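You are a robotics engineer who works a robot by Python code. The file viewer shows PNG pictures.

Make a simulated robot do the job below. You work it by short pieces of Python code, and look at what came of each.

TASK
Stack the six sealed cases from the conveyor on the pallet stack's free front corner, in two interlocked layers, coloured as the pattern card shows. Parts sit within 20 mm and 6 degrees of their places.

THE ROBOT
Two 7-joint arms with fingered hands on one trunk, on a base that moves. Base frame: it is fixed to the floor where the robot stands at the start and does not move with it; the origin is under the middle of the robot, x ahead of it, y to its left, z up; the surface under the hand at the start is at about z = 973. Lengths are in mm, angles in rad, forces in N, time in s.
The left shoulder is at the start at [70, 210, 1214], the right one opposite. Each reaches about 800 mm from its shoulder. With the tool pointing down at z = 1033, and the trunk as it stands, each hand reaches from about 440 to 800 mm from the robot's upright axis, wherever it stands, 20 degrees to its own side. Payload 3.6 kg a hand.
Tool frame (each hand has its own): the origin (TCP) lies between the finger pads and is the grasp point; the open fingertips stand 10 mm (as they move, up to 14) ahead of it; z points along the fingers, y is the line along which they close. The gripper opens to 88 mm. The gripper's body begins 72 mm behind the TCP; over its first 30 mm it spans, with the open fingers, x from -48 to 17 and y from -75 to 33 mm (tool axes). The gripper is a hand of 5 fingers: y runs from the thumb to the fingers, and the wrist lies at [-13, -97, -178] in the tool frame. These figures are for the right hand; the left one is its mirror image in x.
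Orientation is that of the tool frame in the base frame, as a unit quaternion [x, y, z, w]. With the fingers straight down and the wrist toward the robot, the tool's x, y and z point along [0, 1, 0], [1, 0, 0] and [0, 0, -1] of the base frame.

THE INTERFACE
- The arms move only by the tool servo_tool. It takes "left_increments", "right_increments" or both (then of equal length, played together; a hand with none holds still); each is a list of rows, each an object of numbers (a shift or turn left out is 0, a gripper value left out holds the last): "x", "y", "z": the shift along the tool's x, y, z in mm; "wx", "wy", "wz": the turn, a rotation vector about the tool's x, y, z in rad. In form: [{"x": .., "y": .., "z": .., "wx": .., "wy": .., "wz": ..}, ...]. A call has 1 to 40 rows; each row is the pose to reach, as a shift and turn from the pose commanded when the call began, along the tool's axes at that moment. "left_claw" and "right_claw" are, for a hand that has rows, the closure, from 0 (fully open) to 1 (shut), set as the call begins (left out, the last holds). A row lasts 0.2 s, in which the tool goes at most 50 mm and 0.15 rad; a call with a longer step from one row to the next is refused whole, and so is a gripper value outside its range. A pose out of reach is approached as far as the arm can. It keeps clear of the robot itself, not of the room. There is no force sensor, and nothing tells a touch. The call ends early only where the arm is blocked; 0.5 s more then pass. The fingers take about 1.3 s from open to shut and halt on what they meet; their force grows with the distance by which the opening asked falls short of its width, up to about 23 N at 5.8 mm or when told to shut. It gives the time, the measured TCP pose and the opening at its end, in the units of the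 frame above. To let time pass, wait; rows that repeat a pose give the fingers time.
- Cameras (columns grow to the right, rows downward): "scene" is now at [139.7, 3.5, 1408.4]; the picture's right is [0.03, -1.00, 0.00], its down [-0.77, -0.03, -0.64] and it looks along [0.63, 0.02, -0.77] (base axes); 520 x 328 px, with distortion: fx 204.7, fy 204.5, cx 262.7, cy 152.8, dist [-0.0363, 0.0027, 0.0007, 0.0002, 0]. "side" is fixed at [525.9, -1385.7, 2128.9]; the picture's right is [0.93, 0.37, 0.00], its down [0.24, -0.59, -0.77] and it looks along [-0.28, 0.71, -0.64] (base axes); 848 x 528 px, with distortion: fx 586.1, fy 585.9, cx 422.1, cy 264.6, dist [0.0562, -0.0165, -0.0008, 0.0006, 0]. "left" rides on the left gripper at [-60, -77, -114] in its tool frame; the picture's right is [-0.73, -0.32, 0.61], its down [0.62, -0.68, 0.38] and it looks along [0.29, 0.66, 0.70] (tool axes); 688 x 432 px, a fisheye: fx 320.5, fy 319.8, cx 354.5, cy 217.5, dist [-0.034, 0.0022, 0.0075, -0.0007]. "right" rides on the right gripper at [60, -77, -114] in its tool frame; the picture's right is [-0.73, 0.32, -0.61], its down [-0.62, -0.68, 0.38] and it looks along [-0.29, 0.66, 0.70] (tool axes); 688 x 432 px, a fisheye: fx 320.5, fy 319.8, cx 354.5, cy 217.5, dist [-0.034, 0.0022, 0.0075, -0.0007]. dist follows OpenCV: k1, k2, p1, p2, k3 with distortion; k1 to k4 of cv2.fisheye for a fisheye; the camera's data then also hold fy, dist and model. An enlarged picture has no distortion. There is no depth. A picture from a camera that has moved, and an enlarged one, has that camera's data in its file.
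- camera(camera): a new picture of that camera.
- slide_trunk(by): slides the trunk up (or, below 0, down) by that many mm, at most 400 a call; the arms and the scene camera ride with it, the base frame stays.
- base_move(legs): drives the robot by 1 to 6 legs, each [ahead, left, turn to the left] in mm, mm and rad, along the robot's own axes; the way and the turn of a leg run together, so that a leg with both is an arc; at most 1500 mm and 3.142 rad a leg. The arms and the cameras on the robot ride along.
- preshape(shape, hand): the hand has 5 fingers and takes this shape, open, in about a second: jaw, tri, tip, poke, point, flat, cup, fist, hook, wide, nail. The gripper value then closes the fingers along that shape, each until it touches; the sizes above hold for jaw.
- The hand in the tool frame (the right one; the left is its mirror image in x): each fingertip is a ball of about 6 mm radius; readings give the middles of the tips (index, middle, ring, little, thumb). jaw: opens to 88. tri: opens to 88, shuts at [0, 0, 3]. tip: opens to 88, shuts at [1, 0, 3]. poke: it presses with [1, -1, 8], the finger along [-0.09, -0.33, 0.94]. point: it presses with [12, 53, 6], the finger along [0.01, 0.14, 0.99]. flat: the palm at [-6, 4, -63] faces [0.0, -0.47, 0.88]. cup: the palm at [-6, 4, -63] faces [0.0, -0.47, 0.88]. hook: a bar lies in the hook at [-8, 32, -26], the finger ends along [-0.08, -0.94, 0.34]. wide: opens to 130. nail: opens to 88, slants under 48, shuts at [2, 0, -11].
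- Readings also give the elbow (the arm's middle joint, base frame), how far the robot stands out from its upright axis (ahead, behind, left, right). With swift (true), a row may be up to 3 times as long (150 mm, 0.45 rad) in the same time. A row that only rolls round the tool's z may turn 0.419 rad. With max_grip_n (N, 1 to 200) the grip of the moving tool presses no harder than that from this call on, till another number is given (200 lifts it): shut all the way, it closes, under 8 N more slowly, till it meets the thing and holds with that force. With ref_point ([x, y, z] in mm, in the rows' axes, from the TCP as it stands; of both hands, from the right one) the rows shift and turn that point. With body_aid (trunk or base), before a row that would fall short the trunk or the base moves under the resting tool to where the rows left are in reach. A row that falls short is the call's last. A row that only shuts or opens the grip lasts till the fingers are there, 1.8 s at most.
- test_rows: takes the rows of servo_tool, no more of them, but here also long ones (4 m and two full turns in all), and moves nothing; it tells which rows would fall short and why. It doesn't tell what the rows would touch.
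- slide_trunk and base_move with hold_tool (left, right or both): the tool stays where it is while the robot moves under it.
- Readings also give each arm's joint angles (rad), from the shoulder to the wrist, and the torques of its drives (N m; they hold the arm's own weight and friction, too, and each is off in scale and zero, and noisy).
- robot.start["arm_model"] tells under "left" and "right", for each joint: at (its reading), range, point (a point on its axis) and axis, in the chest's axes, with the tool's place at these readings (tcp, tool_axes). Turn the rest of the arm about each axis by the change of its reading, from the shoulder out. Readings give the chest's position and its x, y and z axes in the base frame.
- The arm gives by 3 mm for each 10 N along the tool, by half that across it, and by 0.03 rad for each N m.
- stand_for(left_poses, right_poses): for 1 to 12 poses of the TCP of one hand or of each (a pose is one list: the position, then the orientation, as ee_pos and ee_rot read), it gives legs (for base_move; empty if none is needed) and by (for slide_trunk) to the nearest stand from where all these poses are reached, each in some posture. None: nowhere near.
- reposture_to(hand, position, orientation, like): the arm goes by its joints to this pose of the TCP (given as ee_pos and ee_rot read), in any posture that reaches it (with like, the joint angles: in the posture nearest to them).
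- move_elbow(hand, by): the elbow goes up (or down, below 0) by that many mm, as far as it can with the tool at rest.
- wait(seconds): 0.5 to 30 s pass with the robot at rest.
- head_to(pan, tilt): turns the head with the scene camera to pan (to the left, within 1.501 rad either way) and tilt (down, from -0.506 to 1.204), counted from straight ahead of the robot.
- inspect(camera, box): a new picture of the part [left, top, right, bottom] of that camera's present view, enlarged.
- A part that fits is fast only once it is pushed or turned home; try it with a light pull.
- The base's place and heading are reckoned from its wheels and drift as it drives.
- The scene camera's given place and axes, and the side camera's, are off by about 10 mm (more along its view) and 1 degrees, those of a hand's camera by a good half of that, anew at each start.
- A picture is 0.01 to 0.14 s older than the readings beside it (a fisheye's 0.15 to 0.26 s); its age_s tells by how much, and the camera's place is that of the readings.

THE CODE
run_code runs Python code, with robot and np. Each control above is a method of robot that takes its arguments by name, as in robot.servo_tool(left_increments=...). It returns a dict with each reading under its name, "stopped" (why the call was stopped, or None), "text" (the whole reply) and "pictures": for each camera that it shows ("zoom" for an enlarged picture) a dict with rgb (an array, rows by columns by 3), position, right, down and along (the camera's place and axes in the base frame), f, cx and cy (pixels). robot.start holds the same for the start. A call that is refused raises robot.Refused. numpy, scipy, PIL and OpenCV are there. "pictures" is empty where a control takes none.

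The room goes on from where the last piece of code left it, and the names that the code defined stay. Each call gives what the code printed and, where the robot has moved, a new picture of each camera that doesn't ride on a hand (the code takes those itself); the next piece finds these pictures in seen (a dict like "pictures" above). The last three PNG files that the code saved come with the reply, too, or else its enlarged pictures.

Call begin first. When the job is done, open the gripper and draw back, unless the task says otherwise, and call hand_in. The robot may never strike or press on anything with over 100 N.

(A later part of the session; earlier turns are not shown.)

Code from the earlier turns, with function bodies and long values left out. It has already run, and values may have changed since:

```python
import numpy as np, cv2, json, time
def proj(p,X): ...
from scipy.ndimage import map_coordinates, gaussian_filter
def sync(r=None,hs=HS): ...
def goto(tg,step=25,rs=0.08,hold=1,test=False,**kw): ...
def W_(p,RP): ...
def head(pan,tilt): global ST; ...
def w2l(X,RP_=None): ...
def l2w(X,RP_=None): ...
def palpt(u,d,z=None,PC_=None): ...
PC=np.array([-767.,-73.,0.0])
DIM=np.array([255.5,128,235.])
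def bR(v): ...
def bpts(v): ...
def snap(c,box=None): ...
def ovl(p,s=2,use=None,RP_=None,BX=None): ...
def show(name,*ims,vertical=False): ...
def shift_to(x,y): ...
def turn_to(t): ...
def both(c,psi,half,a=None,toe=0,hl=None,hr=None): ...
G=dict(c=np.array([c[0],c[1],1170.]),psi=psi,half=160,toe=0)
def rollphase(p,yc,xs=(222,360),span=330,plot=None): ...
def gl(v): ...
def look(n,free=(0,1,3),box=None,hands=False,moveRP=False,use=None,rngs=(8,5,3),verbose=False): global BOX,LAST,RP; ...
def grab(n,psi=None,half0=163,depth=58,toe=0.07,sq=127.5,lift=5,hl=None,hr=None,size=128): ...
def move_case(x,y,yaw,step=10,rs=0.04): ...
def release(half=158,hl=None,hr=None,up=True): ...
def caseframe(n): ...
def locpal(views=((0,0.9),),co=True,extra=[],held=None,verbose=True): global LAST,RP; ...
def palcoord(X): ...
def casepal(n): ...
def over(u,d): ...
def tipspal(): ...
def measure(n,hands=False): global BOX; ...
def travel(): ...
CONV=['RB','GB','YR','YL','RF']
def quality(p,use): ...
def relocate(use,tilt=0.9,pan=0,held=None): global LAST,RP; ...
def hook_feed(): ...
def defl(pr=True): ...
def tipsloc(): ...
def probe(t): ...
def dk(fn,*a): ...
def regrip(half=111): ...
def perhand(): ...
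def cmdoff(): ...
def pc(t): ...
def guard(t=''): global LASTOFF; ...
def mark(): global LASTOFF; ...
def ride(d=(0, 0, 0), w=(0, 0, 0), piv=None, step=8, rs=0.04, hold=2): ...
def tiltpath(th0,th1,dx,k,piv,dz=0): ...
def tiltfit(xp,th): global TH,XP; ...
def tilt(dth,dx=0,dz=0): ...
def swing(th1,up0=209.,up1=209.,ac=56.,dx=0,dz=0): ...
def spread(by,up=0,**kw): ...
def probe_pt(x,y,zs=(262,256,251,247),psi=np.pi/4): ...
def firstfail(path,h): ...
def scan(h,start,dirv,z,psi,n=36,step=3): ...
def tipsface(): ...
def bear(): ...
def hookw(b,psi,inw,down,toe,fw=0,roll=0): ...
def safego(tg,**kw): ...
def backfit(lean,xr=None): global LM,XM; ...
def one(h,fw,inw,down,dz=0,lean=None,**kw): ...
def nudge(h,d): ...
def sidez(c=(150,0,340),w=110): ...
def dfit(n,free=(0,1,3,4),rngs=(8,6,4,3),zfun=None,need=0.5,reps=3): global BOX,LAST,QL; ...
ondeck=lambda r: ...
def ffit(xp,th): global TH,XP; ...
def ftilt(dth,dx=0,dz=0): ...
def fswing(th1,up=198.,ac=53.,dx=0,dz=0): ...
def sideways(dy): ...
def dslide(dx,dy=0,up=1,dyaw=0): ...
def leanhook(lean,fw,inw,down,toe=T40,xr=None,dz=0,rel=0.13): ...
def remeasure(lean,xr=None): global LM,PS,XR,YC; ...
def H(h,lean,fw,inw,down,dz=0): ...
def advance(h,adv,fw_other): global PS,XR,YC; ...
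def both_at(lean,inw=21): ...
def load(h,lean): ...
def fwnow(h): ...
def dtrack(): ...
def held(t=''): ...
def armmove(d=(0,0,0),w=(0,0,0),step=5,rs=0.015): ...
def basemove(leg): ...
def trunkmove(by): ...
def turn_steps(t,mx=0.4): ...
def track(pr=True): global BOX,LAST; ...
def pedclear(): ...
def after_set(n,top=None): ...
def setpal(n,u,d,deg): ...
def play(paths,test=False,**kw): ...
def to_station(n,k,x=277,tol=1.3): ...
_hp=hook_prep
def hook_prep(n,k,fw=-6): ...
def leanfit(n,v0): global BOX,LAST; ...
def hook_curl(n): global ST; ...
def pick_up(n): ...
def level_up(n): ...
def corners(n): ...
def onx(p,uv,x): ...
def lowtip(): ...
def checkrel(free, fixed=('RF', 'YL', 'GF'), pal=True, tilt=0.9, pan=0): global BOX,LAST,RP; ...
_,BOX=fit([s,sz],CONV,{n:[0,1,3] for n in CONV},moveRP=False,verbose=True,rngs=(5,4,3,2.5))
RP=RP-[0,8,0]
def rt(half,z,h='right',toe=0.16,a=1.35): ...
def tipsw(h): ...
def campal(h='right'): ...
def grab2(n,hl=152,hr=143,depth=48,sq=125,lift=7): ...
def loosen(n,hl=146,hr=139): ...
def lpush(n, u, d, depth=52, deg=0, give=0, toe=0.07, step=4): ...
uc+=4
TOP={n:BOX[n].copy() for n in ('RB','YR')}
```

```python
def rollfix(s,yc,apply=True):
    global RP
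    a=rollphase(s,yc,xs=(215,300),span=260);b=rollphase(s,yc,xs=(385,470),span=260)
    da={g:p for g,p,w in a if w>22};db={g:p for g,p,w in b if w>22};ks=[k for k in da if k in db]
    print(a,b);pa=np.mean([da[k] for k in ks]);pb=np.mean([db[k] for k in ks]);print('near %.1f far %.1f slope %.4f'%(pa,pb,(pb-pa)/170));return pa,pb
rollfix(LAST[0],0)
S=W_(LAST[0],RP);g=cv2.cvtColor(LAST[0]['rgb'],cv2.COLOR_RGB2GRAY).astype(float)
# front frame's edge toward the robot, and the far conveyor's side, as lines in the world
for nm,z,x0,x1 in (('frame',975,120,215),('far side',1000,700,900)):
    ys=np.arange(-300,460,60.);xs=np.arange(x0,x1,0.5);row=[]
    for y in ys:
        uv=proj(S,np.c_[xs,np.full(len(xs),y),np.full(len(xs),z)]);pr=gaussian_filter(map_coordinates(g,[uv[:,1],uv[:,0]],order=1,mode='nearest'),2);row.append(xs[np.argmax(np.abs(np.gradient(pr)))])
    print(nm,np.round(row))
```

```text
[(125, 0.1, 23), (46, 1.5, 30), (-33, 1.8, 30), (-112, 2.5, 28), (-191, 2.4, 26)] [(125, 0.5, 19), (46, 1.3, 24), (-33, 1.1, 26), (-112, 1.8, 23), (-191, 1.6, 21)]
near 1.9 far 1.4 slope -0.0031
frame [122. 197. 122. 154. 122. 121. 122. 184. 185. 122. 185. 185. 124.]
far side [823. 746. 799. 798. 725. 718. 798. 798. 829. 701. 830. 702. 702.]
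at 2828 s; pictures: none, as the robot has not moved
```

```python
def setRP(R_,keep):
    global RP
    L={n:(w2l(BOX[n][:3]),BOX[n][3]-RP[2]) for n in keep};RP=np.array(R_,float)
    for n,(c,a) in L.items(): BOX[n]=np.r_[l2w(c),a+RP[2],0,0]
setRP(RP+[2,-4.8,0.007],['GB']);s0=LAST[0];rollfix(s0,0);print(RP,BOX['GB'].round(3))
A_=1.3;top=BOX['GB'][2]+DIM[2]/2
c,ps=gl(BOX['GB'])
for z in (top+125,top-55): tr=goto(both([c[0],c[1],z],ps,160,toe=.07),test=True,step=30)['text'];print(tr[:150]);assert tr.startswith('every')
ok=grab('GB',sq=126,lift=6,depth=54,half0=160);pc('grab');print(look('GB'))
if ok: ok=move_case(430,-10,1.575);print(look('GB',free=(0,1,3,4)));BOX['GB'][4]=0
if ok: ok=move_case(292,6.5,1.575);print(look('GB',free=(0,1,3,4)));BOX['GB'][4]=0
release(up=False)
safego(both([G['c'][0],G['c'][1],top+130],G['psi'],160,toe=.07),step=22,rs=0.08);sync();A_=1.5
print(look('GB'))
```

```text
[(125, -1.9, 23), (46, -0.5, 30), (-33, -0.1, 30), (-112, 0.5, 28), (-191, 0.4, 26)] [(125, -0.2, 19), (46, 0.5, 24), (-33, 0.3, 26), (-112, 1.0, 23), (-191, 0.8, 21)]
near -0.0 far 0.6 slope 0.0037
[-147.111    1.916   -0.023] [ 563.667  -31.718 1097.779    1.564    0.       0.   ]
every row is in reach
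left fingertips at the last pose, as now bent (base frame): [[303.0, 576.0, 1260.0], [291.0, 564.0, 1248.0], [271.0, 557.0, 1249
every row is in reach
left fingertips at the last pose, as now bent (base frame): [[302.0, 576.0, 1080.0], [291.0, 564.0, 1068.0], [271.0, 558.0, 1069
   grab N [23.7, 20.7] Fz [8.5, 10.4] give [ 4.9 10.3 -2.5] t 2840.0
    grab l real [ -2.4 -12.6   1.7] mine [ -0.3 -13.    1.5] | r real [-5.6 12.5  3. ] mine [-6.5 10.3  1.2] N [23.7, 20.7] t 2840.0
[ 563.61   -31.617 1097.779    1.565    0.       0.   ]
   moved N [27.2, 31.3] Fz [4.8, 3.8] give [ 2.7 10.6 -2.6] t 2843.8
[ 434.122  -11.983 1097.779    1.566   -0.002    0.   ]
   moved N [36.1, 41.3] Fz [-0.5, 1.3] give [ 2.  10.2 -0.8] t 2847.8
[ 292.057    7.619 1097.779    1.583   -0.001    0.   ]
[ 291.843    7.66  1097.779    1.581    0.       0.   ]
at 2854 s; pictures: scene, side, 4060_zoom.png, 4064_zoom.png, 4071_zoom.png
```

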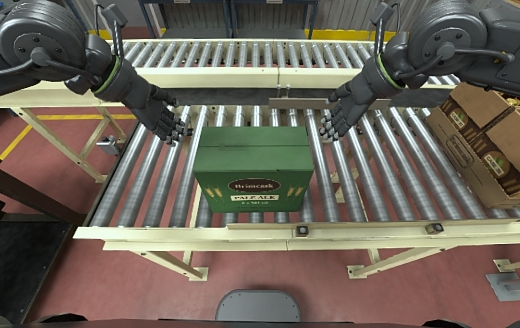

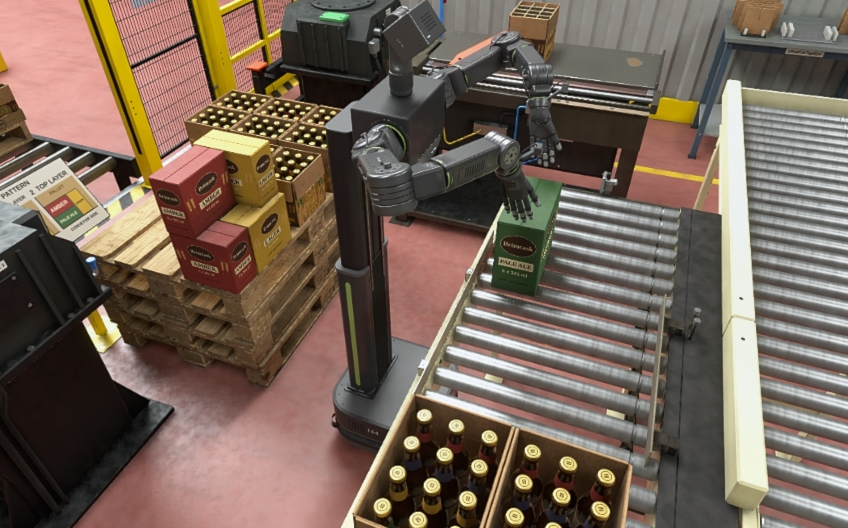

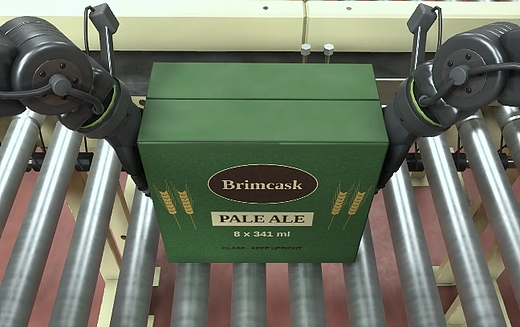

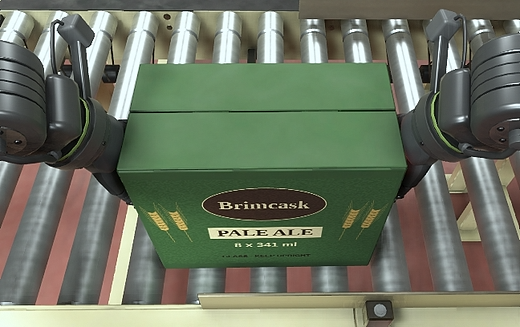

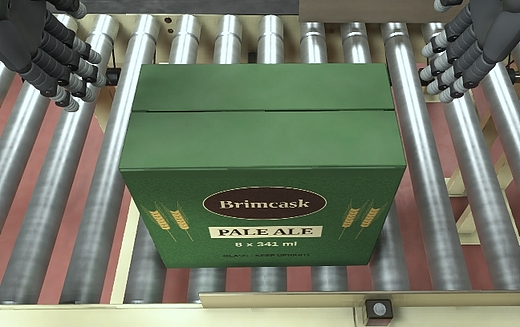

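```python
ok=grab('GB',sq=126,lift=6);print(look('GB'))
yt=5.4
move_case(284,yt-1.5,1.574);print(look('GB'))
for i in range(4):
    v=BOX['GB'].copy();dy=yt-v[1]
    if abs(dy)<0.9: break
    move_case(v[0],v[1]+dy+(np.sign(dy)*1.2 if i==0 else 0),1.575);print(look('GB'))
release(up=False)
safego(both([G['c'][0],G['c'][1],top+130],G['psi'],190,toe=.07),step=22,rs=0.08);sync();print(look('GB'),rollphase(LAST[0],0,xs=(385,470)))
```

```text
grab N [27.9, 26.1] Fz [13.9, 13.6] give [ 1.2 10.1 -4.2] t 2862.8
[ 292.171    7.646 1097.779    1.582    0.       0.   ]
   moved N [31.3, 28.5] Fz [12.9, 11.2] give [ 2.7 10.7 -3.9] t 2864.0
[ 287.069    4.914 1097.779    1.578    0.       0.   ]
[ 287.18     5.38  1097.779    1.578    0.       0.   ] [(284, 0.1, 24), (-271, 1.9, 22)]
at 2870 s; pictures: scene, side, 4081_zoom.png, 4085_zoom.png, 4092_zoom.png
```

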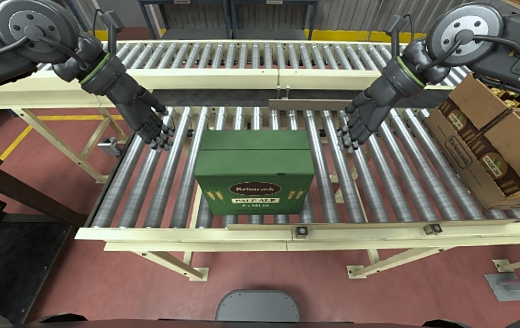

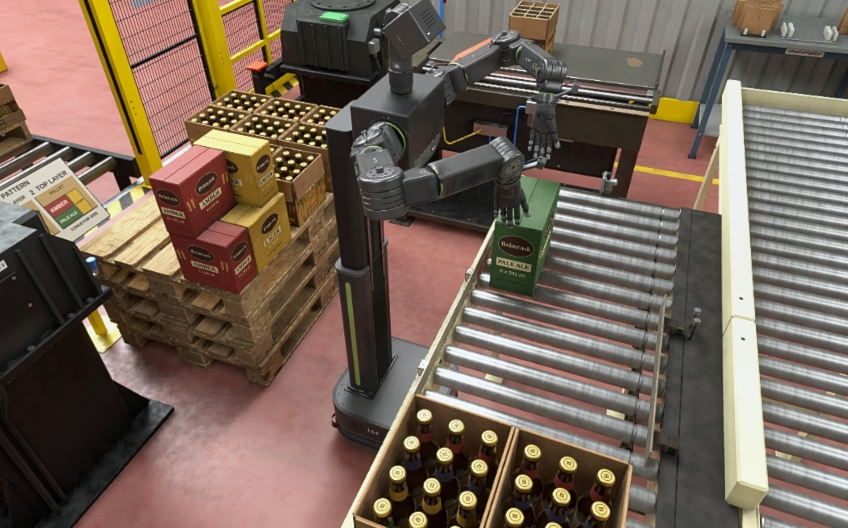

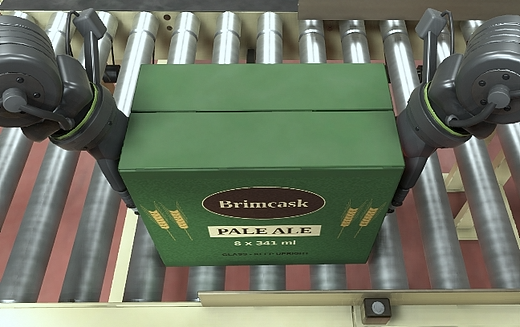

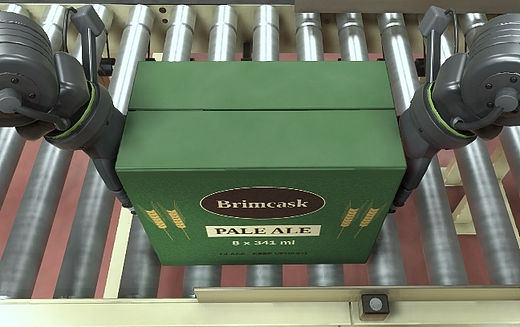

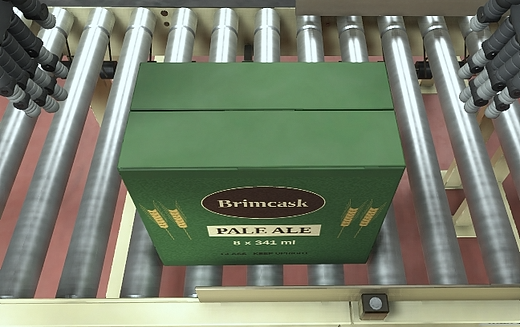

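```python
_hp('GB',-5)
ok=hook_feed();print(ok)
if ok:
    q=hook_curl('GB')
    show('a.png',ovl(LAST[1],2,use=['GB']));show('b.png',np.hstack([ovl(LAST[2],1,use=['GB']),ovl(LAST[3],1,use=['GB'])]))
```

```text
start N [-0.0, 0.0] Fz [0.0, 0.0] give [ 0.2 -1.6 -0.4] 
      l in [-23. -19. -22. -31. -32.] down [-15.  -6. -13. -34. -62.] fw [ 2. 56.] | r in [-22. -17. -22. -34. -33.] down [-16.  -9. -15. -34. -64.] fw [-2. 51.]
tau -8 N [0.6, 0.7] Fz [-2.3, -1.4] give [ 0.4 -1.6 -0.4] 
      l in [-17. -14. -16. -25. -26.] down [ -7.   1.  -5. -26. -55.] fw [ 1. 55.] | r in [-15. -10. -15. -27. -26.] down [ -8.  -1.  -8. -27. -57.] fw [-0. 53.]
tau 0 N [0.6, 0.8] Fz [-1.6, 0.3] give [ 0.  -1.1  0.1] 
      l in [-12.  -8. -10. -20. -21.] down [ -2.   7.   0. -21. -49.] fw [ 1. 54.] | r in [-11.  -6. -11. -23. -22.] down [ -3.   5.  -2. -21. -51.] fw [-0. 52.]
tau 7 N [1.4, 0.5] Fz [0.3, -0.1] give [ 0.2 -2.   0.1] 
      l in [ -6.   0.  -5. -14. -15.] down [  3.  11.   5. -16. -44.] fw [ 1. 54.] | r in [ -6.  -0.  -5. -17. -16.] down [  3.  10.   4. -15. -45.] fw [-0. 53.]
tau 14 N [0.4, 0.4] Fz [0.8, -1.4] give [ 0.6 -0.8 -0.5] 
      l in [ -3.   3.  -2. -11. -13.] down [  9.  17.  11. -11. -39.] fw [ 2. 55.] | r in [ -2.   4.  -1. -13. -13.] down [  9.  17.  10.  -9. -39.] fw [-0. 52.]
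tau 20 N [-1.0, -2.0] Fz [0.1, 0.9] give [ 0.4 -0.8 -0.5] 
      l in [  1.   7.   2.  -8. -11.] down [ 14.  22.  15.  -5. -34.] fw [ 1. 54.] | r in [  2.   8.   3. -10. -10.] down [ 14.  20.  14.  -4. -34.] fw [-1. 52.]
tau 24 N [-0.3, -0.7] Fz [-3.8, -0.0] give [ 0.6 -1.7  0.2] 
      l in [ 3. 10.  5. -7. -9.] down [ 15.  23.  17.  -2. -32.] fw [ 1. 55.] | r in [ 5. 11.  6. -7. -8.] down [ 17.  23.  17.  -1. -31.] fw [ 1. 52.]
tau 27 N [5.5, 0.4] Fz [-5.2, -12.4] give [-0.2 -0.5  2.3] 
      l in [ 3. 10.  4. -7. -9.] down [ 16.  26.  19.  -1. -31.] fw [-1. 53.] | r in [ 5. 15.  7. -5. -8.] down [ 15.  17.  17.  -2. -31.] fw [ 1. 51.]
True
preload N [10.0, 6.1] Fz [-3.9, -2.7] give [ 0.3  3.5 -0. ] 
      l in [  5.  10.   8.  -6. -12.] down [ 15.  24.  15.  -2. -31.] fw [-0. 53.] | r in [ 8. 11. 10. -3. -8.] down [ 13.  25.  13.  -3. -33.] fw [-1. 51.]
wide N [4.2, 0.8] Fz [-6.7, -6.3] give [ 0.6  0.5 -0. ] 
      l in [ 20.  21.  17.  -3. -10.] down [  -2.   -2.    2.    1. -139.] fw [-1.  9.] | r in [20. 22. 18. -3. -6.] down [  -2.   -5.   -1.   -1. -141.] fw [-1.  8.]
[ 266.478    4.935 1106.864    1.591   -0.173    0.   ] quality [0.73, 0.86, 0.72, 0.88]
l in [ 20.  21.  17.  -4. -10.] down [  10.    8.    9.    6. -125.] fw [  8.  -6. -20. -35.  28.] toe 39.3 x [ 0.985 -0.011 -0.172]
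r in [20. 22. 18. -3. -6.] down [   9.    5.    6.    3. -129.] fw [  5.  -8. -21. -38.  24.] toe 38.6 x [ 0.985 -0.015 -0.171]
at 2893 s; pictures: scene, side, a.png, b.png
```

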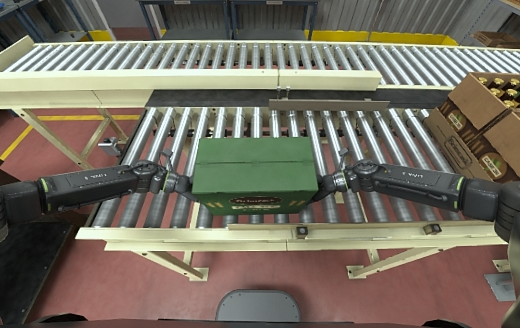

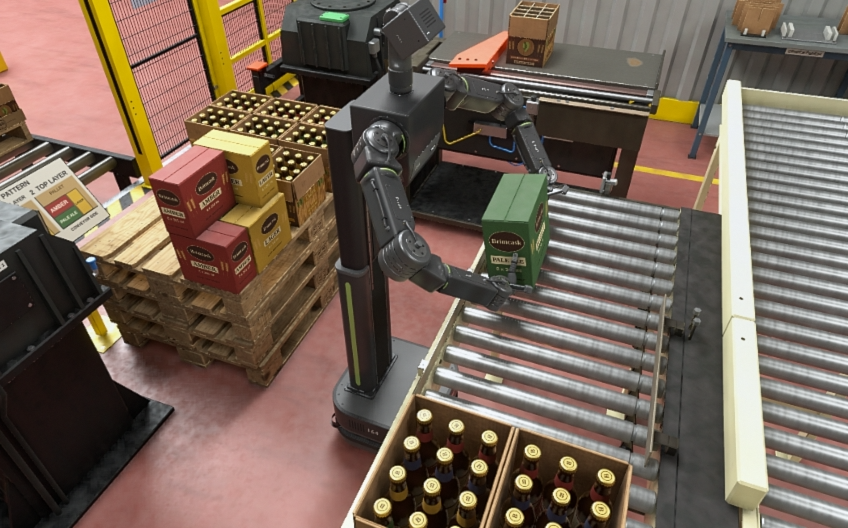

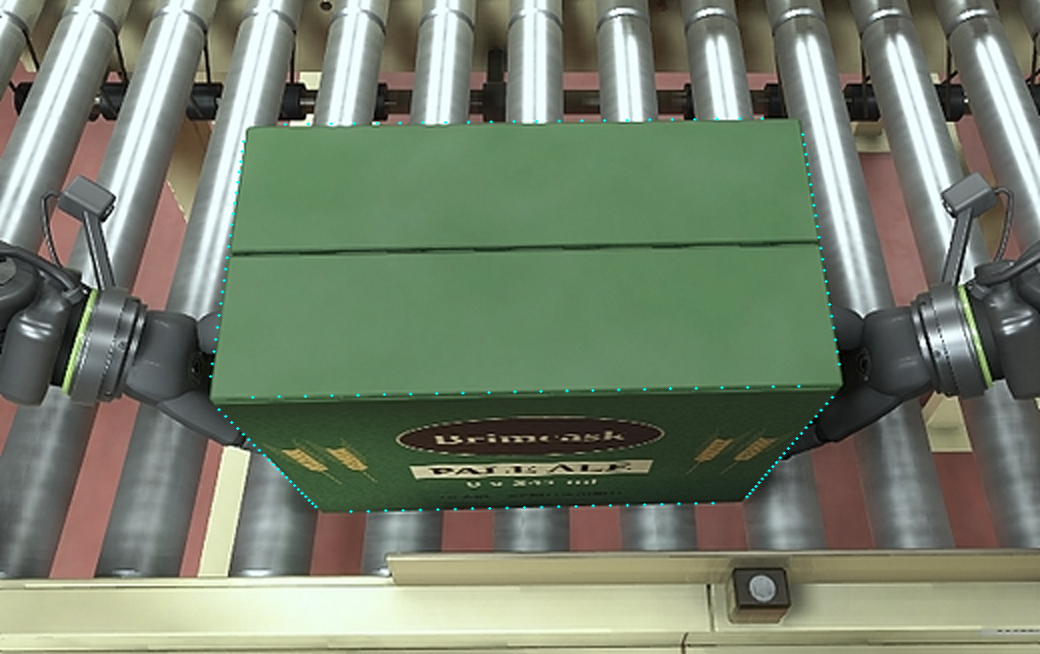

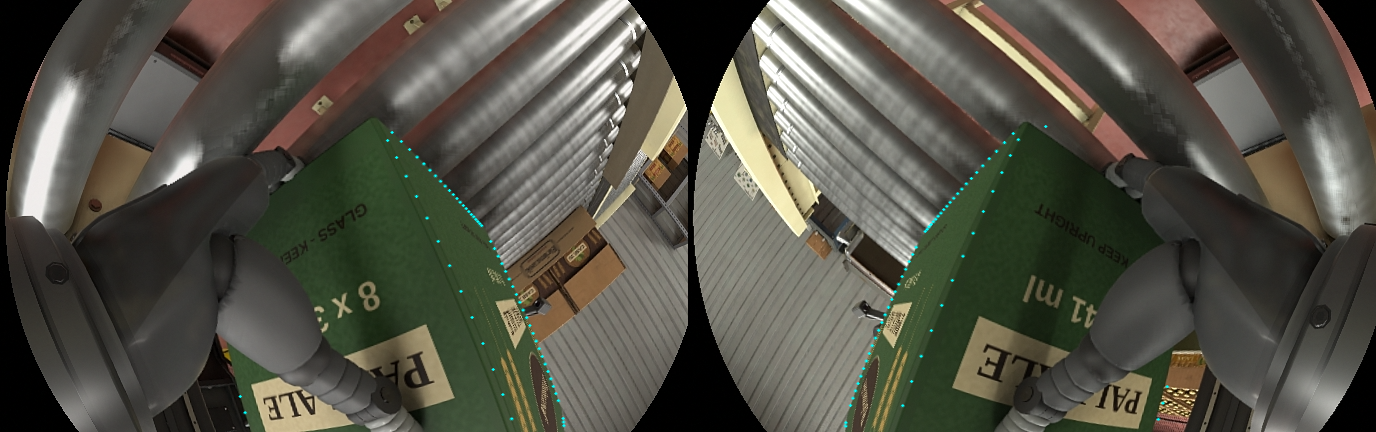

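```python
pick_up('GB')
level_up('GB')
CONV.remove('GB')
b,Rg=caseframe('GB');assert b[2]>1060
show('a.png',ovl(LAST[1],2,use=['GB']))
```

```text
snug1 N [11.6, 9.0] Fz [-4.6, -3.4] give [0.7 2.3 0.9] t 2894.6
   snug2 N [23.6, 19.0] Fz [-2.9, 1.1] give [0.7 6.8 0.9] t 2895.8
   snug3 N [27.6, 23.4] Fz [-1.2, -4.8] give [0.6 9.  1.4] t 2896.8
   arms [[-3.0, -11.0, 6.0], [-3.0, 12.0, 9.0]]
   up N [26.7, 24.7] Fz [23.8, 25.6] give [ 2.5 11.5 -7.6] t 2898.9
case bottom [ 435.9   13.4 1003.8] yaw 0.030 lean -0.131 tilt -0.011 rel [4.4 0.8 8.7] [ 0.001 -0.163  0.018] quality [0.91, 0.95, 0.84, 0.92]
l in [19. 20. 17. -4. -7.] down [   9.    7.    6.    3. -129.] fw [ 10.  -4. -18. -33.  29.] toe 37.9 x [ 0.987  0.003 -0.16 ]
r in [18. 19. 15. -3. -4.] down [   7.    7.    6.   -0. -129.] fw [  6.  -7. -21. -37.  24.] toe 36.0 x [ 0.987  0.006 -0.164]
   arms [[-3.0, -10.0, 8.0], [-2.0, 12.0, 9.0]]
   upright N [27.6, 26.0] Fz [21.6, 23.9] give [ 2.  10.6 -8.6] t 2901.2
case bottom [ 436.6   13.7 1031.8] yaw 0.036 lean -0.038 tilt -0.001 rel [5.1 1.7 8.4] [ 0.006 -0.162  0.025] quality [0.87, 0.98, 0.9, 0.82]
l in [21. 22. 18. -1. -6.] down [   9.    7.    6.    4. -128.] fw [ 10.  -4. -18. -34.  28.] toe 38.1 x [ 0.987 -0.008 -0.162]
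r in [17. 19. 15. -2. -4.] down [   7.    6.    5.   -1. -131.] fw [  4.  -9. -23. -37.  22.] toe 36.2 x [ 0.987 -0.007 -0.161]
   arms [[-3.0, -11.0, 8.0], [-2.0, 11.0, 10.0]]
case bottom [ 437.2   14.9 1079.1] yaw 0.045 lean -0.036 tilt -0.005 rel [5.6 2.  8.3] [ 0.004 -0.162  0.029] quality [0.88, 0.96, 0.59, 0.65]
l in [22. 22. 19. -3. -6.] down [  10.    7.    6.    3. -129.] fw [ 10.  -4. -18. -33.  28.] toe 38.2 x [ 0.987 -0.019 -0.162]
r in [17. 19. 15. -2. -4.] down [  10.    6.    4.   -1. -131.] fw [  4. -10. -23. -38.  21.] toe 36.0 x [ 0.987 -0.014 -0.161]
at 2904 s; pictures: scene, side, a.png
```

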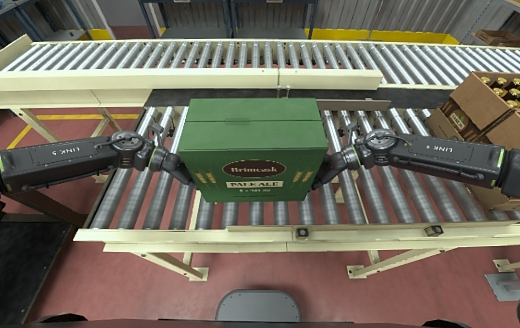

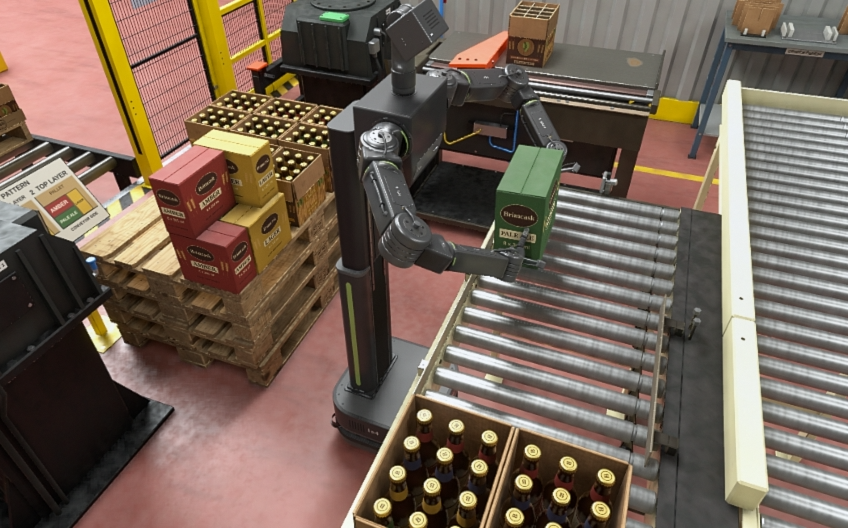

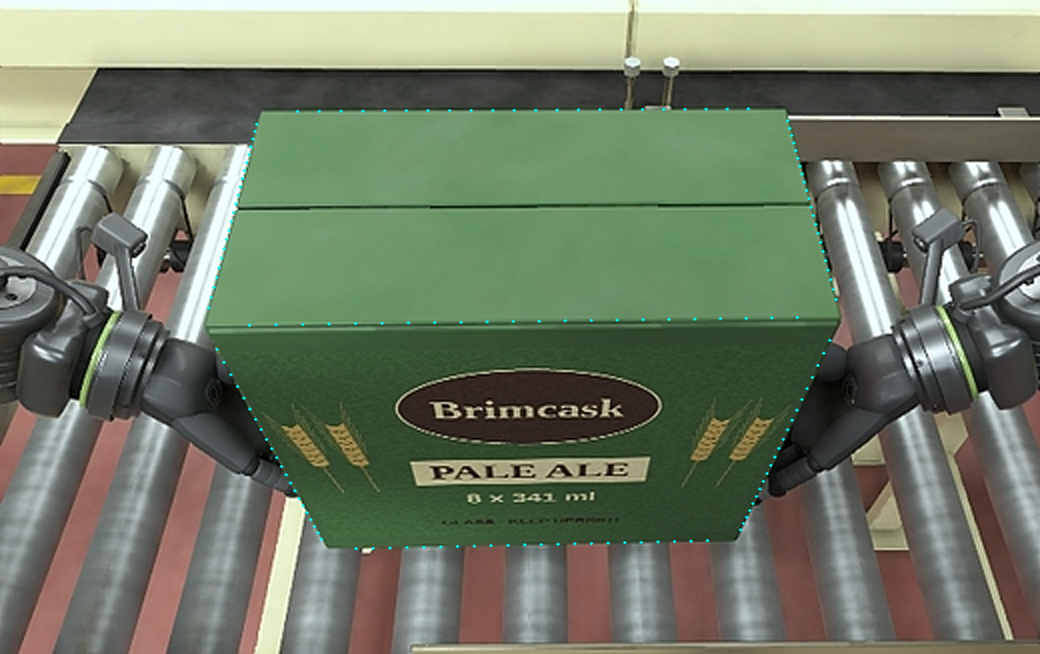

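```python
armmove([0,-12,0])
basemove([-190,0,0]);basemove([0,-225,0]);track()
turn_steps((1.2,));track()
turn_steps((1.4,));track()
for n in TOP: BOX[n]=TOP[n].copy()
relocate(['pal','GF','YL','RF','YR','RB'],pan=0.7,held='GB');guard('head');head(0,0.9);guard('head');held()
print(casepal('GB'),over(46,31))
```

```text
arms [[-3.0, -13.0, 7.0], [-2.0, 10.0, 10.0]]
drive None odo step [-182.8   -1.7] -0.008 RP [-329.891    4.413   -0.031]
    base offs [[-4.0, -11.0, 9.0], [-4.0, 12.0, 11.0]] N [31.6, 28.1] Fz [22.5, 24.3] t 2907.5
drive None odo step [  -2.3 -230. ] -0.002 RP [-339.205 -225.384   -0.033]
    base offs [[-3.0, -11.0, 9.0], [-3.0, 13.0, 11.0]] N [31.3, 28.7] Fz [20.9, 22.5] t 2917.3
case bottom [ 437.3    3.1 1080.5] yaw 0.043 lean -0.039 tilt -0.006 rel [4.1 2.4 8.1] [ 0.004 -0.165  0.026] quality [0.92, 0.97, 0.79, 0.45]
l in [21. 21. 18. -3. -6.] down [  10.    7.    7.    4. -128.] fw [ 11.  -3. -16. -32.  29.] toe 38.2 x [ 0.986 -0.013 -0.164]
r in [16. 17. 13. -3. -4.] down [   7.    6.    4.   -3. -132.] fw [  6.  -8. -22. -36.  23.] toe 35.9 x [ 0.986 -0.011 -0.164]
drive None odo step [ 6.2 -6. ] 0.426 RP [-333.228 -231.548    0.393]
    base offs [[-3.0, -10.0, 9.0], [-2.0, 12.0, 12.0]] N [31.4, 28.7] Fz [20.8, 23.4] t 2923.3
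drive None odo step [-0.4  3.9] 0.412 RP [-335.11  -228.081    0.805]
    base offs [[-3.0, -11.0, 8.0], [-3.0, 13.0, 11.0]] N [31.9, 29.9] Fz [21.5, 23.0] t 2929.6
drive None odo step [0.4 5.5] 0.405 RP [-338.826 -223.978    1.21 ]
    base offs [[-2.0, -11.0, 9.0], [-3.0, 12.0, 10.0]] N [33.1, 30.1] Fz [19.3, 22.8] t 2935.8
case bottom [ 434.9   -0.7 1082.3] yaw 0.037 lean -0.037 tilt -0.004 rel [4.6 0.2 7.2] [ 0.01  -0.163  0.014] quality [0.98, 0.87, 0.9, 0.71]
l in [19. 20. 16. -5. -6.] down [   8.    7.    4.    4. -129.] fw [  9.  -4. -18. -34.  28.] toe 38.0 x [ 0.987 -0.012 -0.161]
r in [18. 19. 15. -1. -2.] down [   6.    4.    3.   -4. -134.] fw [  7.  -7. -21. -35.  24.] toe 36.0 x [ 0.987 -0.008 -0.163]
drive None odo step [-0.9 -1.1] 0.36 RP [-338.159 -225.196    1.57 ]
    base offs [[-4.0, -11.0, 9.0], [-2.0, 13.0, 11.0]] N [32.9, 28.9] Fz [19.3, 22.4] t 2941.5
drive None odo step [-2.8 -3.2] 0.362 RP [-334.973 -228.047    1.932]
    base offs [[-4.0, -12.0, 8.0], [-3.0, 12.0, 10.0]] N [32.6, 28.9] Fz [20.6, 23.1] t 2947.2
drive None odo step [5.6 2. ] 0.355 RP [-338.791 -223.532    2.287]
    base offs [[-2.0, -11.0, 8.0], [-2.0, 12.0, 12.0]] N [33.0, 29.5] Fz [20.9, 23.6] t 2953.0
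drive None odo step [1. 0.] 0.358 RP [-339.494 -222.759    2.645]
    base offs [[-3.0, -10.0, 8.0], [-2.0, 13.0, 12.0]] N [31.5, 28.4] Fz [20.3, 22.3] t 2958.7
case bottom [ 432.     3.1 1086.1] yaw 0.034 lean -0.033 tilt -0.007 rel [3.9 3.  7.1] [ 0.003 -0.159  0.022] quality [0.97, 0.77, 0.28, 0.82]
l in [22. 22. 20. -2. -6.] down [   7.    6.    5.    1. -130.] fw [ 11.  -3. -16. -32.  29.] toe 38.0 x [ 0.987 -0.009 -0.158]
r in [16. 16. 13. -2. -4.] down [   6.    5.    3.   -5. -133.] fw [  7.  -7. -22. -34.  24.] toe 35.7 x [ 0.987 -0.008 -0.159]
located [-333.986 -227.518    2.592] was [-339.494 -222.759    2.645] quality 0.79
    head offs [[-3.0, -10.0, 8.0], [-2.0, 11.0, 10.0]] N [33.3, 30.5] Fz [20.8, 22.6] t 2960.2
    head offs [[-3.0, -10.0, 8.0], [-2.0, 11.0, 10.0]] N [34.2, 30.0] Fz [19.7, 22.1] t 2961.6
[  75.5  -59.5 1086.1  -30.1   -1.9   -0.4] [60.986 73.055  0.   ]
at 2962 s; pictures: scene, side, 4167_zoom.png, 4180_zoom.png, 4196_zoom.png
```

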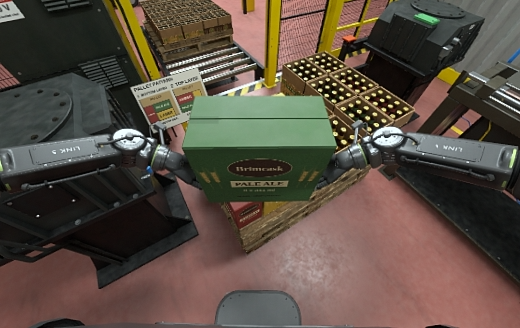

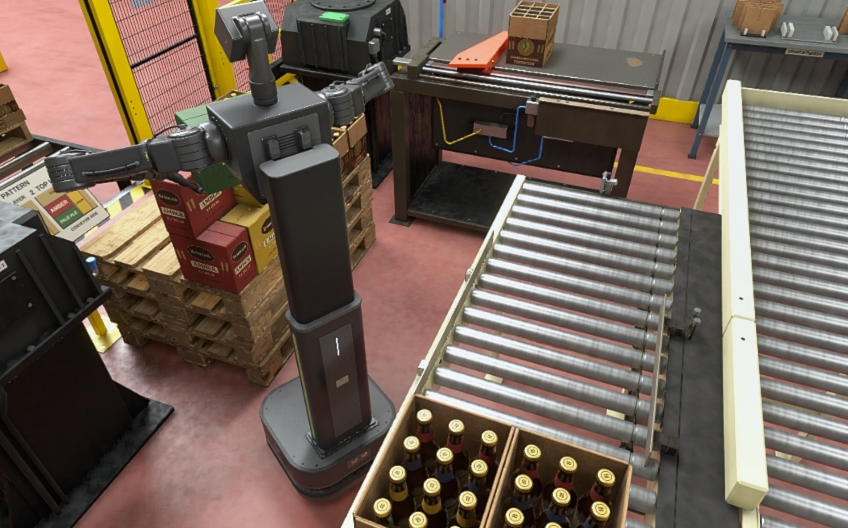

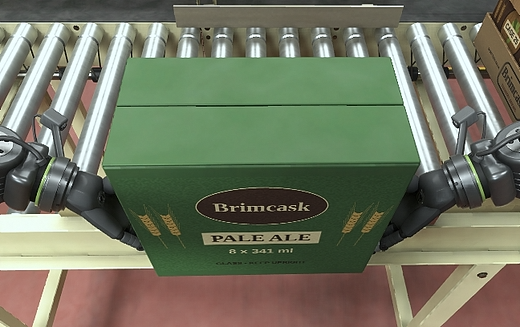

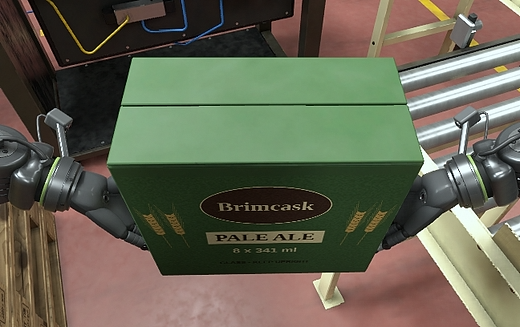

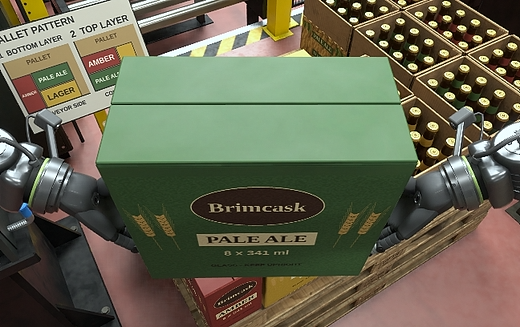

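```python
d=over(37,22);print(d,l2w(d))
basemove([d[0],d[1],0]);print('corner distance',np.hypot(RP[0]-PC[0],RP[1]-PC[1]))
track()
locpal(views=((0.6,.8),(-.45,.8),(0,.9)),held='GB',extra=['GF','YL','RF','YR','RB']);guard('head');held()
print(casepal('GB'),RP,[round(quality(p,['pal','RF','YL','YR','RB']),2) for p in LAST])
armmove(over(37,22),w=[0,0,np.radians(-28.3-casepal('GB')[3])]);track()
def gap():
    # RB's front-left edge to GB's far face, at GB's bottom and at the height of RB's top
    v=BOX['GB'];Rb=bR(v);nrm=Rb[:,1]*np.sign(Rb[:,1]@(palpt(0,200)-palpt(0,0)));P=bpts(BOX['RB']);k=np.argsort([np.linalg.norm(palcoord(p)-[0,130]) for p in P])[:2]
    print('gap to amber edge',[round(float((P[i]-v[:3])@nrm-DIM[1]/2),1) for i in k])
print(casepal('GB'));gap();pedclear();tipspal();campal()
show('a.png',ovl(LAST[0],2,use=['pal','GF','YL','RF','YR','RB','GB']))
```

```text
[48.579 75.898  0.   ] [-415.057 -266.864    0.   ]
drive None odo step [48.1 78. ] -0.002 RP [-415.744 -268.894    2.59 ]
    base offs [[-1.0, -10.0, 8.0], [-2.0, 13.0, 12.0]] N [34.1, 31.2] Fz [18.4, 21.9] t 2965.5
corner distance 394.6918873436138
case bottom [ 431.8    2.  1087.4] yaw 0.038 lean -0.034 tilt -0.011 rel [3.6 3.3 7.5] [ 0.006 -0.16   0.015] quality [0.9, 0.85, 0.41, 0.78]
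l in [23. 23. 20. -2. -4.] down [   8.    7.    6.    2. -129.] fw [ 10.  -3. -17. -33.  29.] toe 38.4 x [ 0.987 -0.011 -0.159]
r in [15. 16. 13. -3. -4.] down [   7.    5.    3.   -4. -133.] fw [  7.  -6. -21. -33.  24.] toe 35.5 x [ 0.987 -0.012 -0.159]
fit n=474 med=0.25 inl=0.80 RP [-415.808 -269.673    2.59 ] {}
    head offs [[-3.0, -12.0, 8.0], [-2.0, 12.0, 9.0]] N [32.6, 29.3] Fz [20.5, 23.5] t 2969.9
[  35.9   21.5 1087.4  -30.    -2.    -0.6] [-415.808 -269.673    2.59 ] [0.77, 0.78, 0.78]
   arms [[-3.0, -11.0, 6.0], [-3.0, 12.0, 8.0]]
case bottom [ 433.9    1.6 1089.1] yaw 0.069 lean -0.025 tilt -0.008 rel [4.1 2.6 6.3] [ 0.008 -0.154  0.024] quality [0.89, 0.71, 0.26, 0.7]
l in [21. 22. 19. -3. -6.] down [   8.    6.    6.    1. -130.] fw [ 12.  -3. -16. -32.  29.] toe 38.3 x [ 0.988 -0.018 -0.151]
r in [16. 17. 14. -3. -3.] down [   4.    4.    2.   -5. -133.] fw [  7.  -7. -22. -34.  23.] toe 35.5 x [ 0.988 -0.011 -0.157]
[  37.4   23.  1089.1  -28.3   -1.4   -0.4]
gap to amber edge [10.9, 16.9]
left arm axis to pedestal (plan) 131 mm
left [[-51.0, 84.0], [-57.0, 71.0], [-65.0, 60.0], [-92.0, 57.0]]
right [[139.0, -24.0], [131.0, -35.0], [126.0, -50.0], [136.0, -69.0]]
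right camera [279. -19.] 1207
at 2971 s; pictures: scene, side, a.png
```

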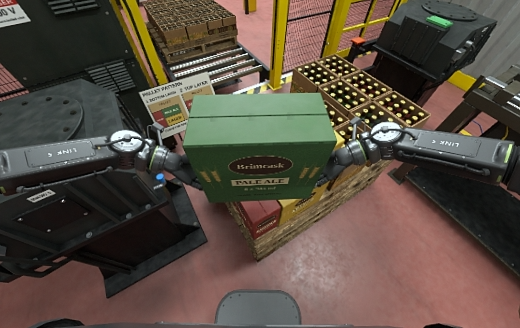

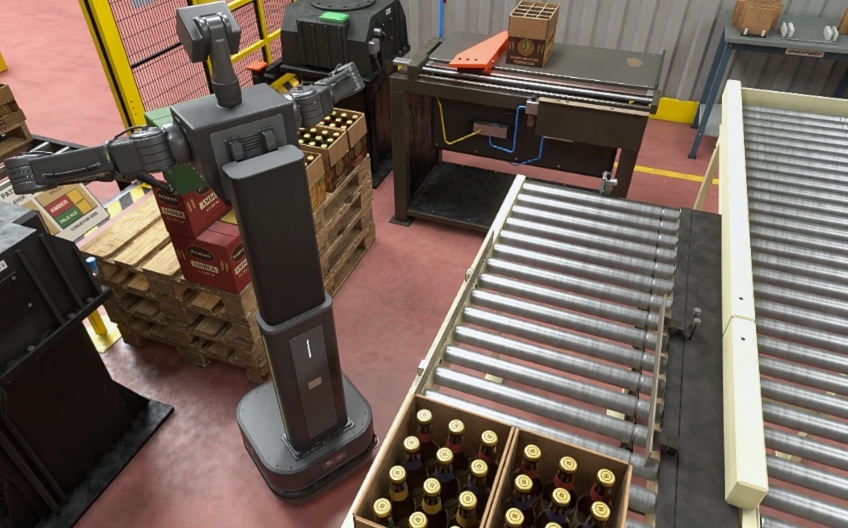

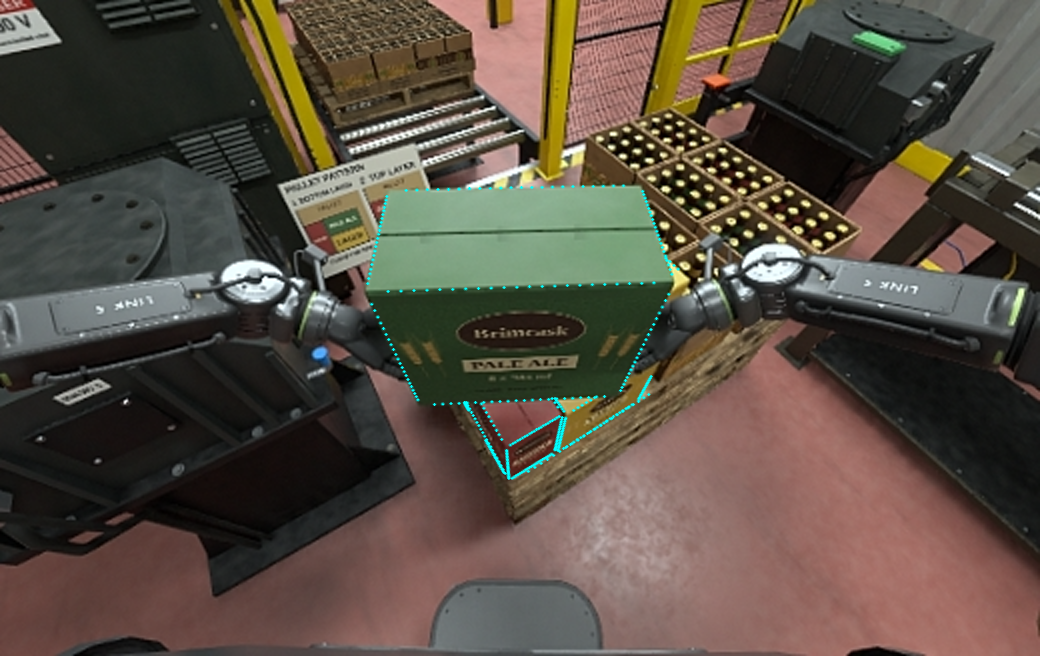

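```python
trunkmove(-33);track();print(casepal('GB'));gap()
U=['GB','RB','YR','RF','YL']
show('a.png',ovl(LAST[2],1.5,use=U) if False else cv2.resize(ovl(LAST[2],1,use=U),None,fx=1.5,fy=1.5));show('b.png',cv2.resize(ovl(LAST[3],1,use=U),None,fx=1.5,fy=1.5))
sd=snap('side',[120,100,300,260]);show('c.png',ovl(sd,1,use=U))
```

```text
trunk None -33 1372.1
    trunk offs [[-2.0, -11.0, 7.0], [-2.0, 13.0, 10.0]] N [32.4, 29.6] Fz [21.9, 22.3] t 2972.5
case bottom [ 432.9    1.6 1056.8] yaw 0.064 lean -0.035 tilt -0.007 rel [3.8 3.2 6.7] [ 0.003 -0.163  0.018] quality [0.92, 0.76, 0.29, 0.65]
l in [20. 22. 20. -2. -7.] down [   8.    6.    4.    3. -129.] fw [ 12.  -3. -16. -32.  29.] toe 38.3 x [ 0.987 -0.006 -0.159]
r in [14. 16. 12. -4. -4.] down [   8.    5.    3.   -5. -132.] fw [  7.  -6. -20. -33.  25.] toe 35.6 x [ 0.986 -0.008 -0.165]
[  36.9   22.2 1056.8  -28.6   -2.1   -0.3]
gap to amber edge [9.6, 18.0]
at 2973 s; pictures: scene, side, a.png, b.png, c.png
```

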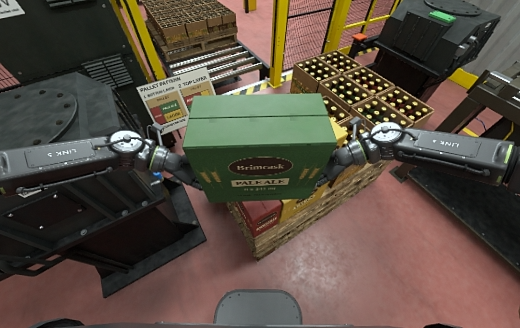

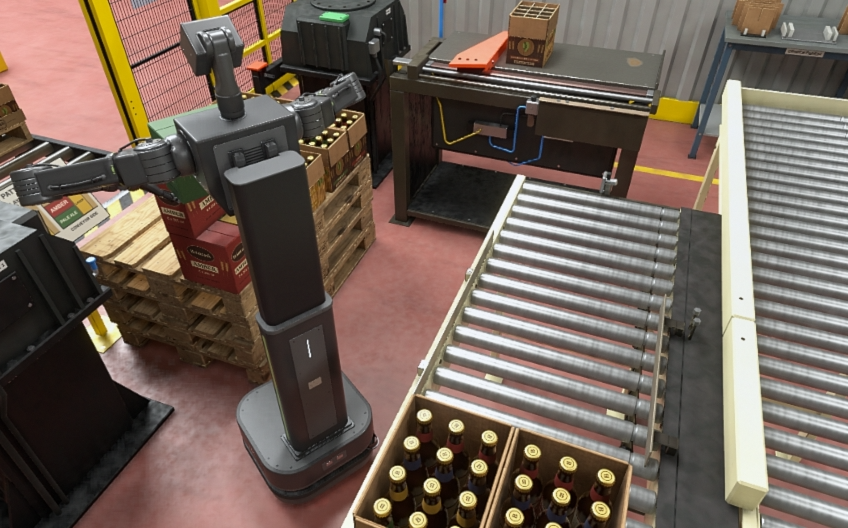

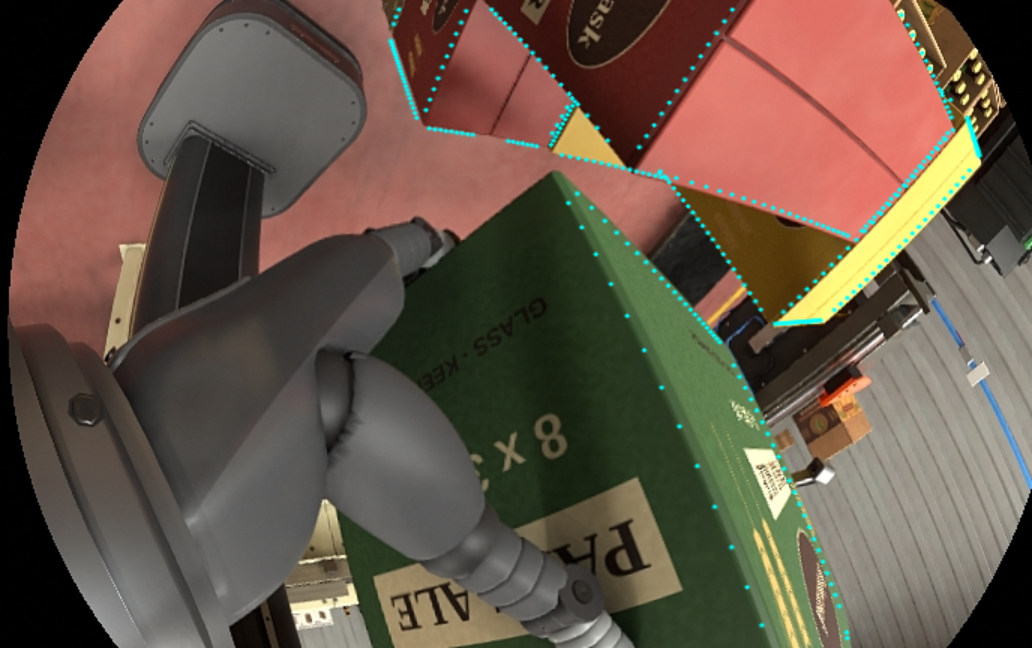

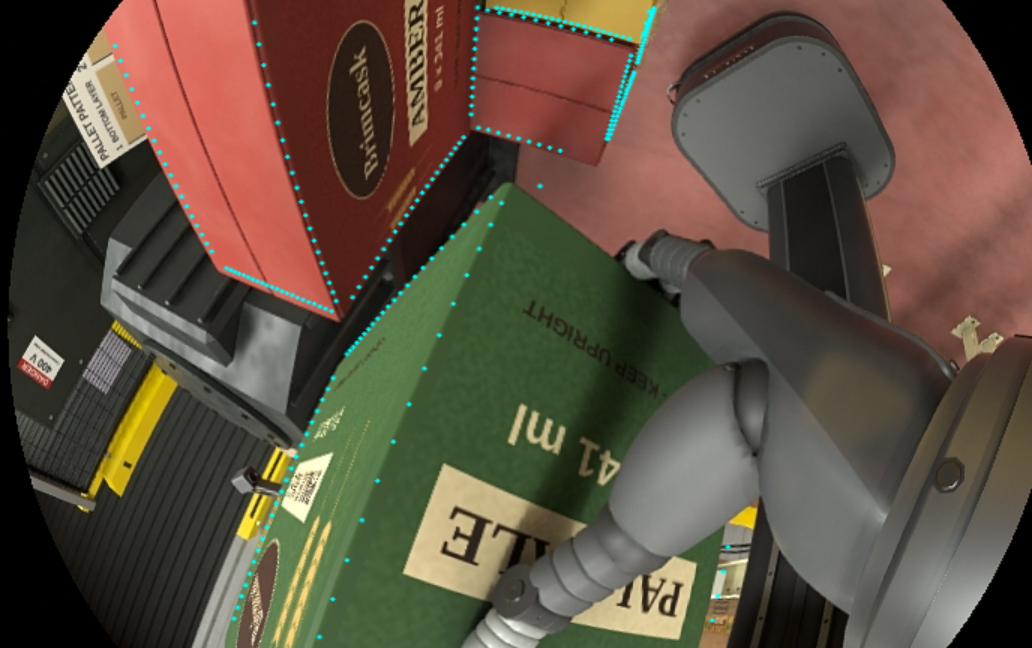

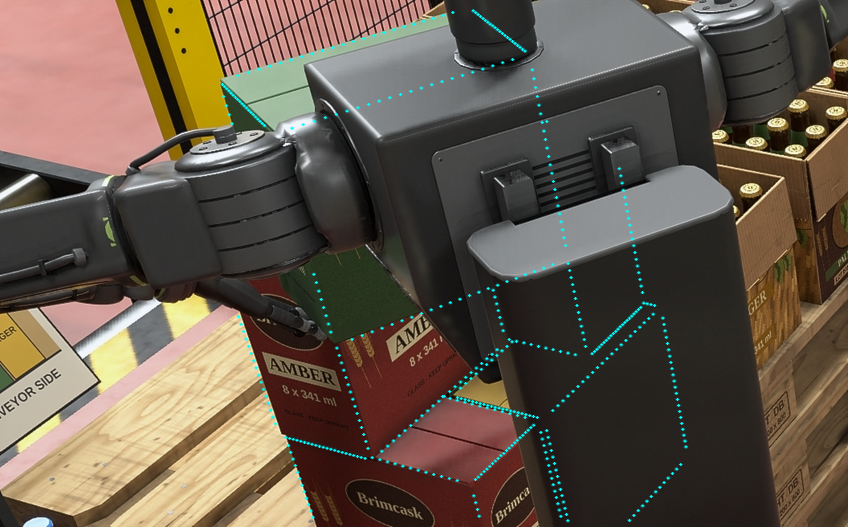

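```python
trunkmove(-105);track();print(casepal('GB'));gap();campal()
trunkmove(-110);track();print(casepal('GB'));gap();campal()
locpal(views=((0.4,.7),(-.45,.7),(0,.9)),held='GB',extra=['GF','YL','RF','YR','RB']);guard('head');held()
print(casepal('GB'),RP,[round(quality(p,['pal','RF','YL','YR','RB']),2) for p in LAST]);gap();tipspal();campal()
L=snap('left');R_=snap('right');s=snap('scene',[270,70,420,220])
show('a.png',np.hstack([ovl(L,1,use=U),ovl(R_,1,use=U)]));show('b.png',ovl(s,2,use=U))
```

```text
trunk None -105 1265.0
    trunk offs [[-3.0, -10.0, 8.0], [-2.0, 12.0, 10.0]] N [34.0, 30.5] Fz [19.3, 21.9] t 2974.5
case bottom [432.9   2.4 952.6] yaw 0.070 lean -0.034 tilt -0.009 rel [2.9 3.8 7.8] [ 0.009 -0.16   0.034] quality [0.99, 0.78, 0.26, 0.38]
l in [23. 24. 20. -0. -5.] down [   9.    7.    7.    4. -128.] fw [ 13.  -1. -14. -30.  31.] toe 38.3 x [ 0.988 -0.014 -0.156]
r in [15. 16. 13. -3. -4.] down [   5.    5.    3.   -4. -131.] fw [  7.  -7. -21. -34.  23.] toe 35.5 x [ 0.987 -0.013 -0.162]
[ 36.2  22.6 952.6 -28.2  -2.   -0.4]
gap to amber edge [14.1, 22.2]
right camera [278. -21.] 1069
trunk None -110 1157.8
    trunk offs [[-1.0, -12.0, 8.0], [-2.0, 13.0, 10.0]] N [33.7, 29.2] Fz [19.1, 22.3] t 2976.5
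case bottom [433.2   2.5 842.6] yaw 0.070 lean -0.035 tilt -0.008 rel [4.2 3.7 8.4] [ 0.008 -0.163  0.021] quality [0.98, 0.76, 0.39, 0.45]
l in [22. 22. 20. -2. -6.] down [  11.    8.    7.    4. -127.] fw [ 11.  -4. -17. -33.  28.] toe 38.1 x [ 0.987 -0.012 -0.159]
r in [13. 15. 11. -5. -5.] down [   7.    6.    4.   -4. -131.] fw [  6.  -7. -21. -34.  24.] toe 35.6 x [ 0.986 -0.01  -0.165]
[ 36.3  22.9 842.6 -28.2  -2.   -0.3]
gap to amber edge [17.5, 25.8]
right camera [280. -20.] 958
fit n=602 med=0.27 inl=0.81 RP [-415.841 -270.285    2.591] {}
    head offs [[-2.0, -10.0, 7.0], [-2.0, 13.0, 11.0]] N [31.4, 29.2] Fz [21.4, 25.8] t 2980.7
[ 35.1  23.3 842.6 -28.1  -2.   -0.3] [-415.841 -270.285    2.591] [0.79, 0.78, 0.74]
gap to amber edge [17.9, 26.1]
left [[-51.0, 83.0], [-58.0, 70.0], [-66.0, 59.0], [-93.0, 56.0]]
right [[138.0, -25.0], [131.0, -36.0], [126.0, -50.0], [135.0, -69.0]]
right camera [278. -19.] 957
at 2981 s; pictures: scene, side, a.png, b.png
```

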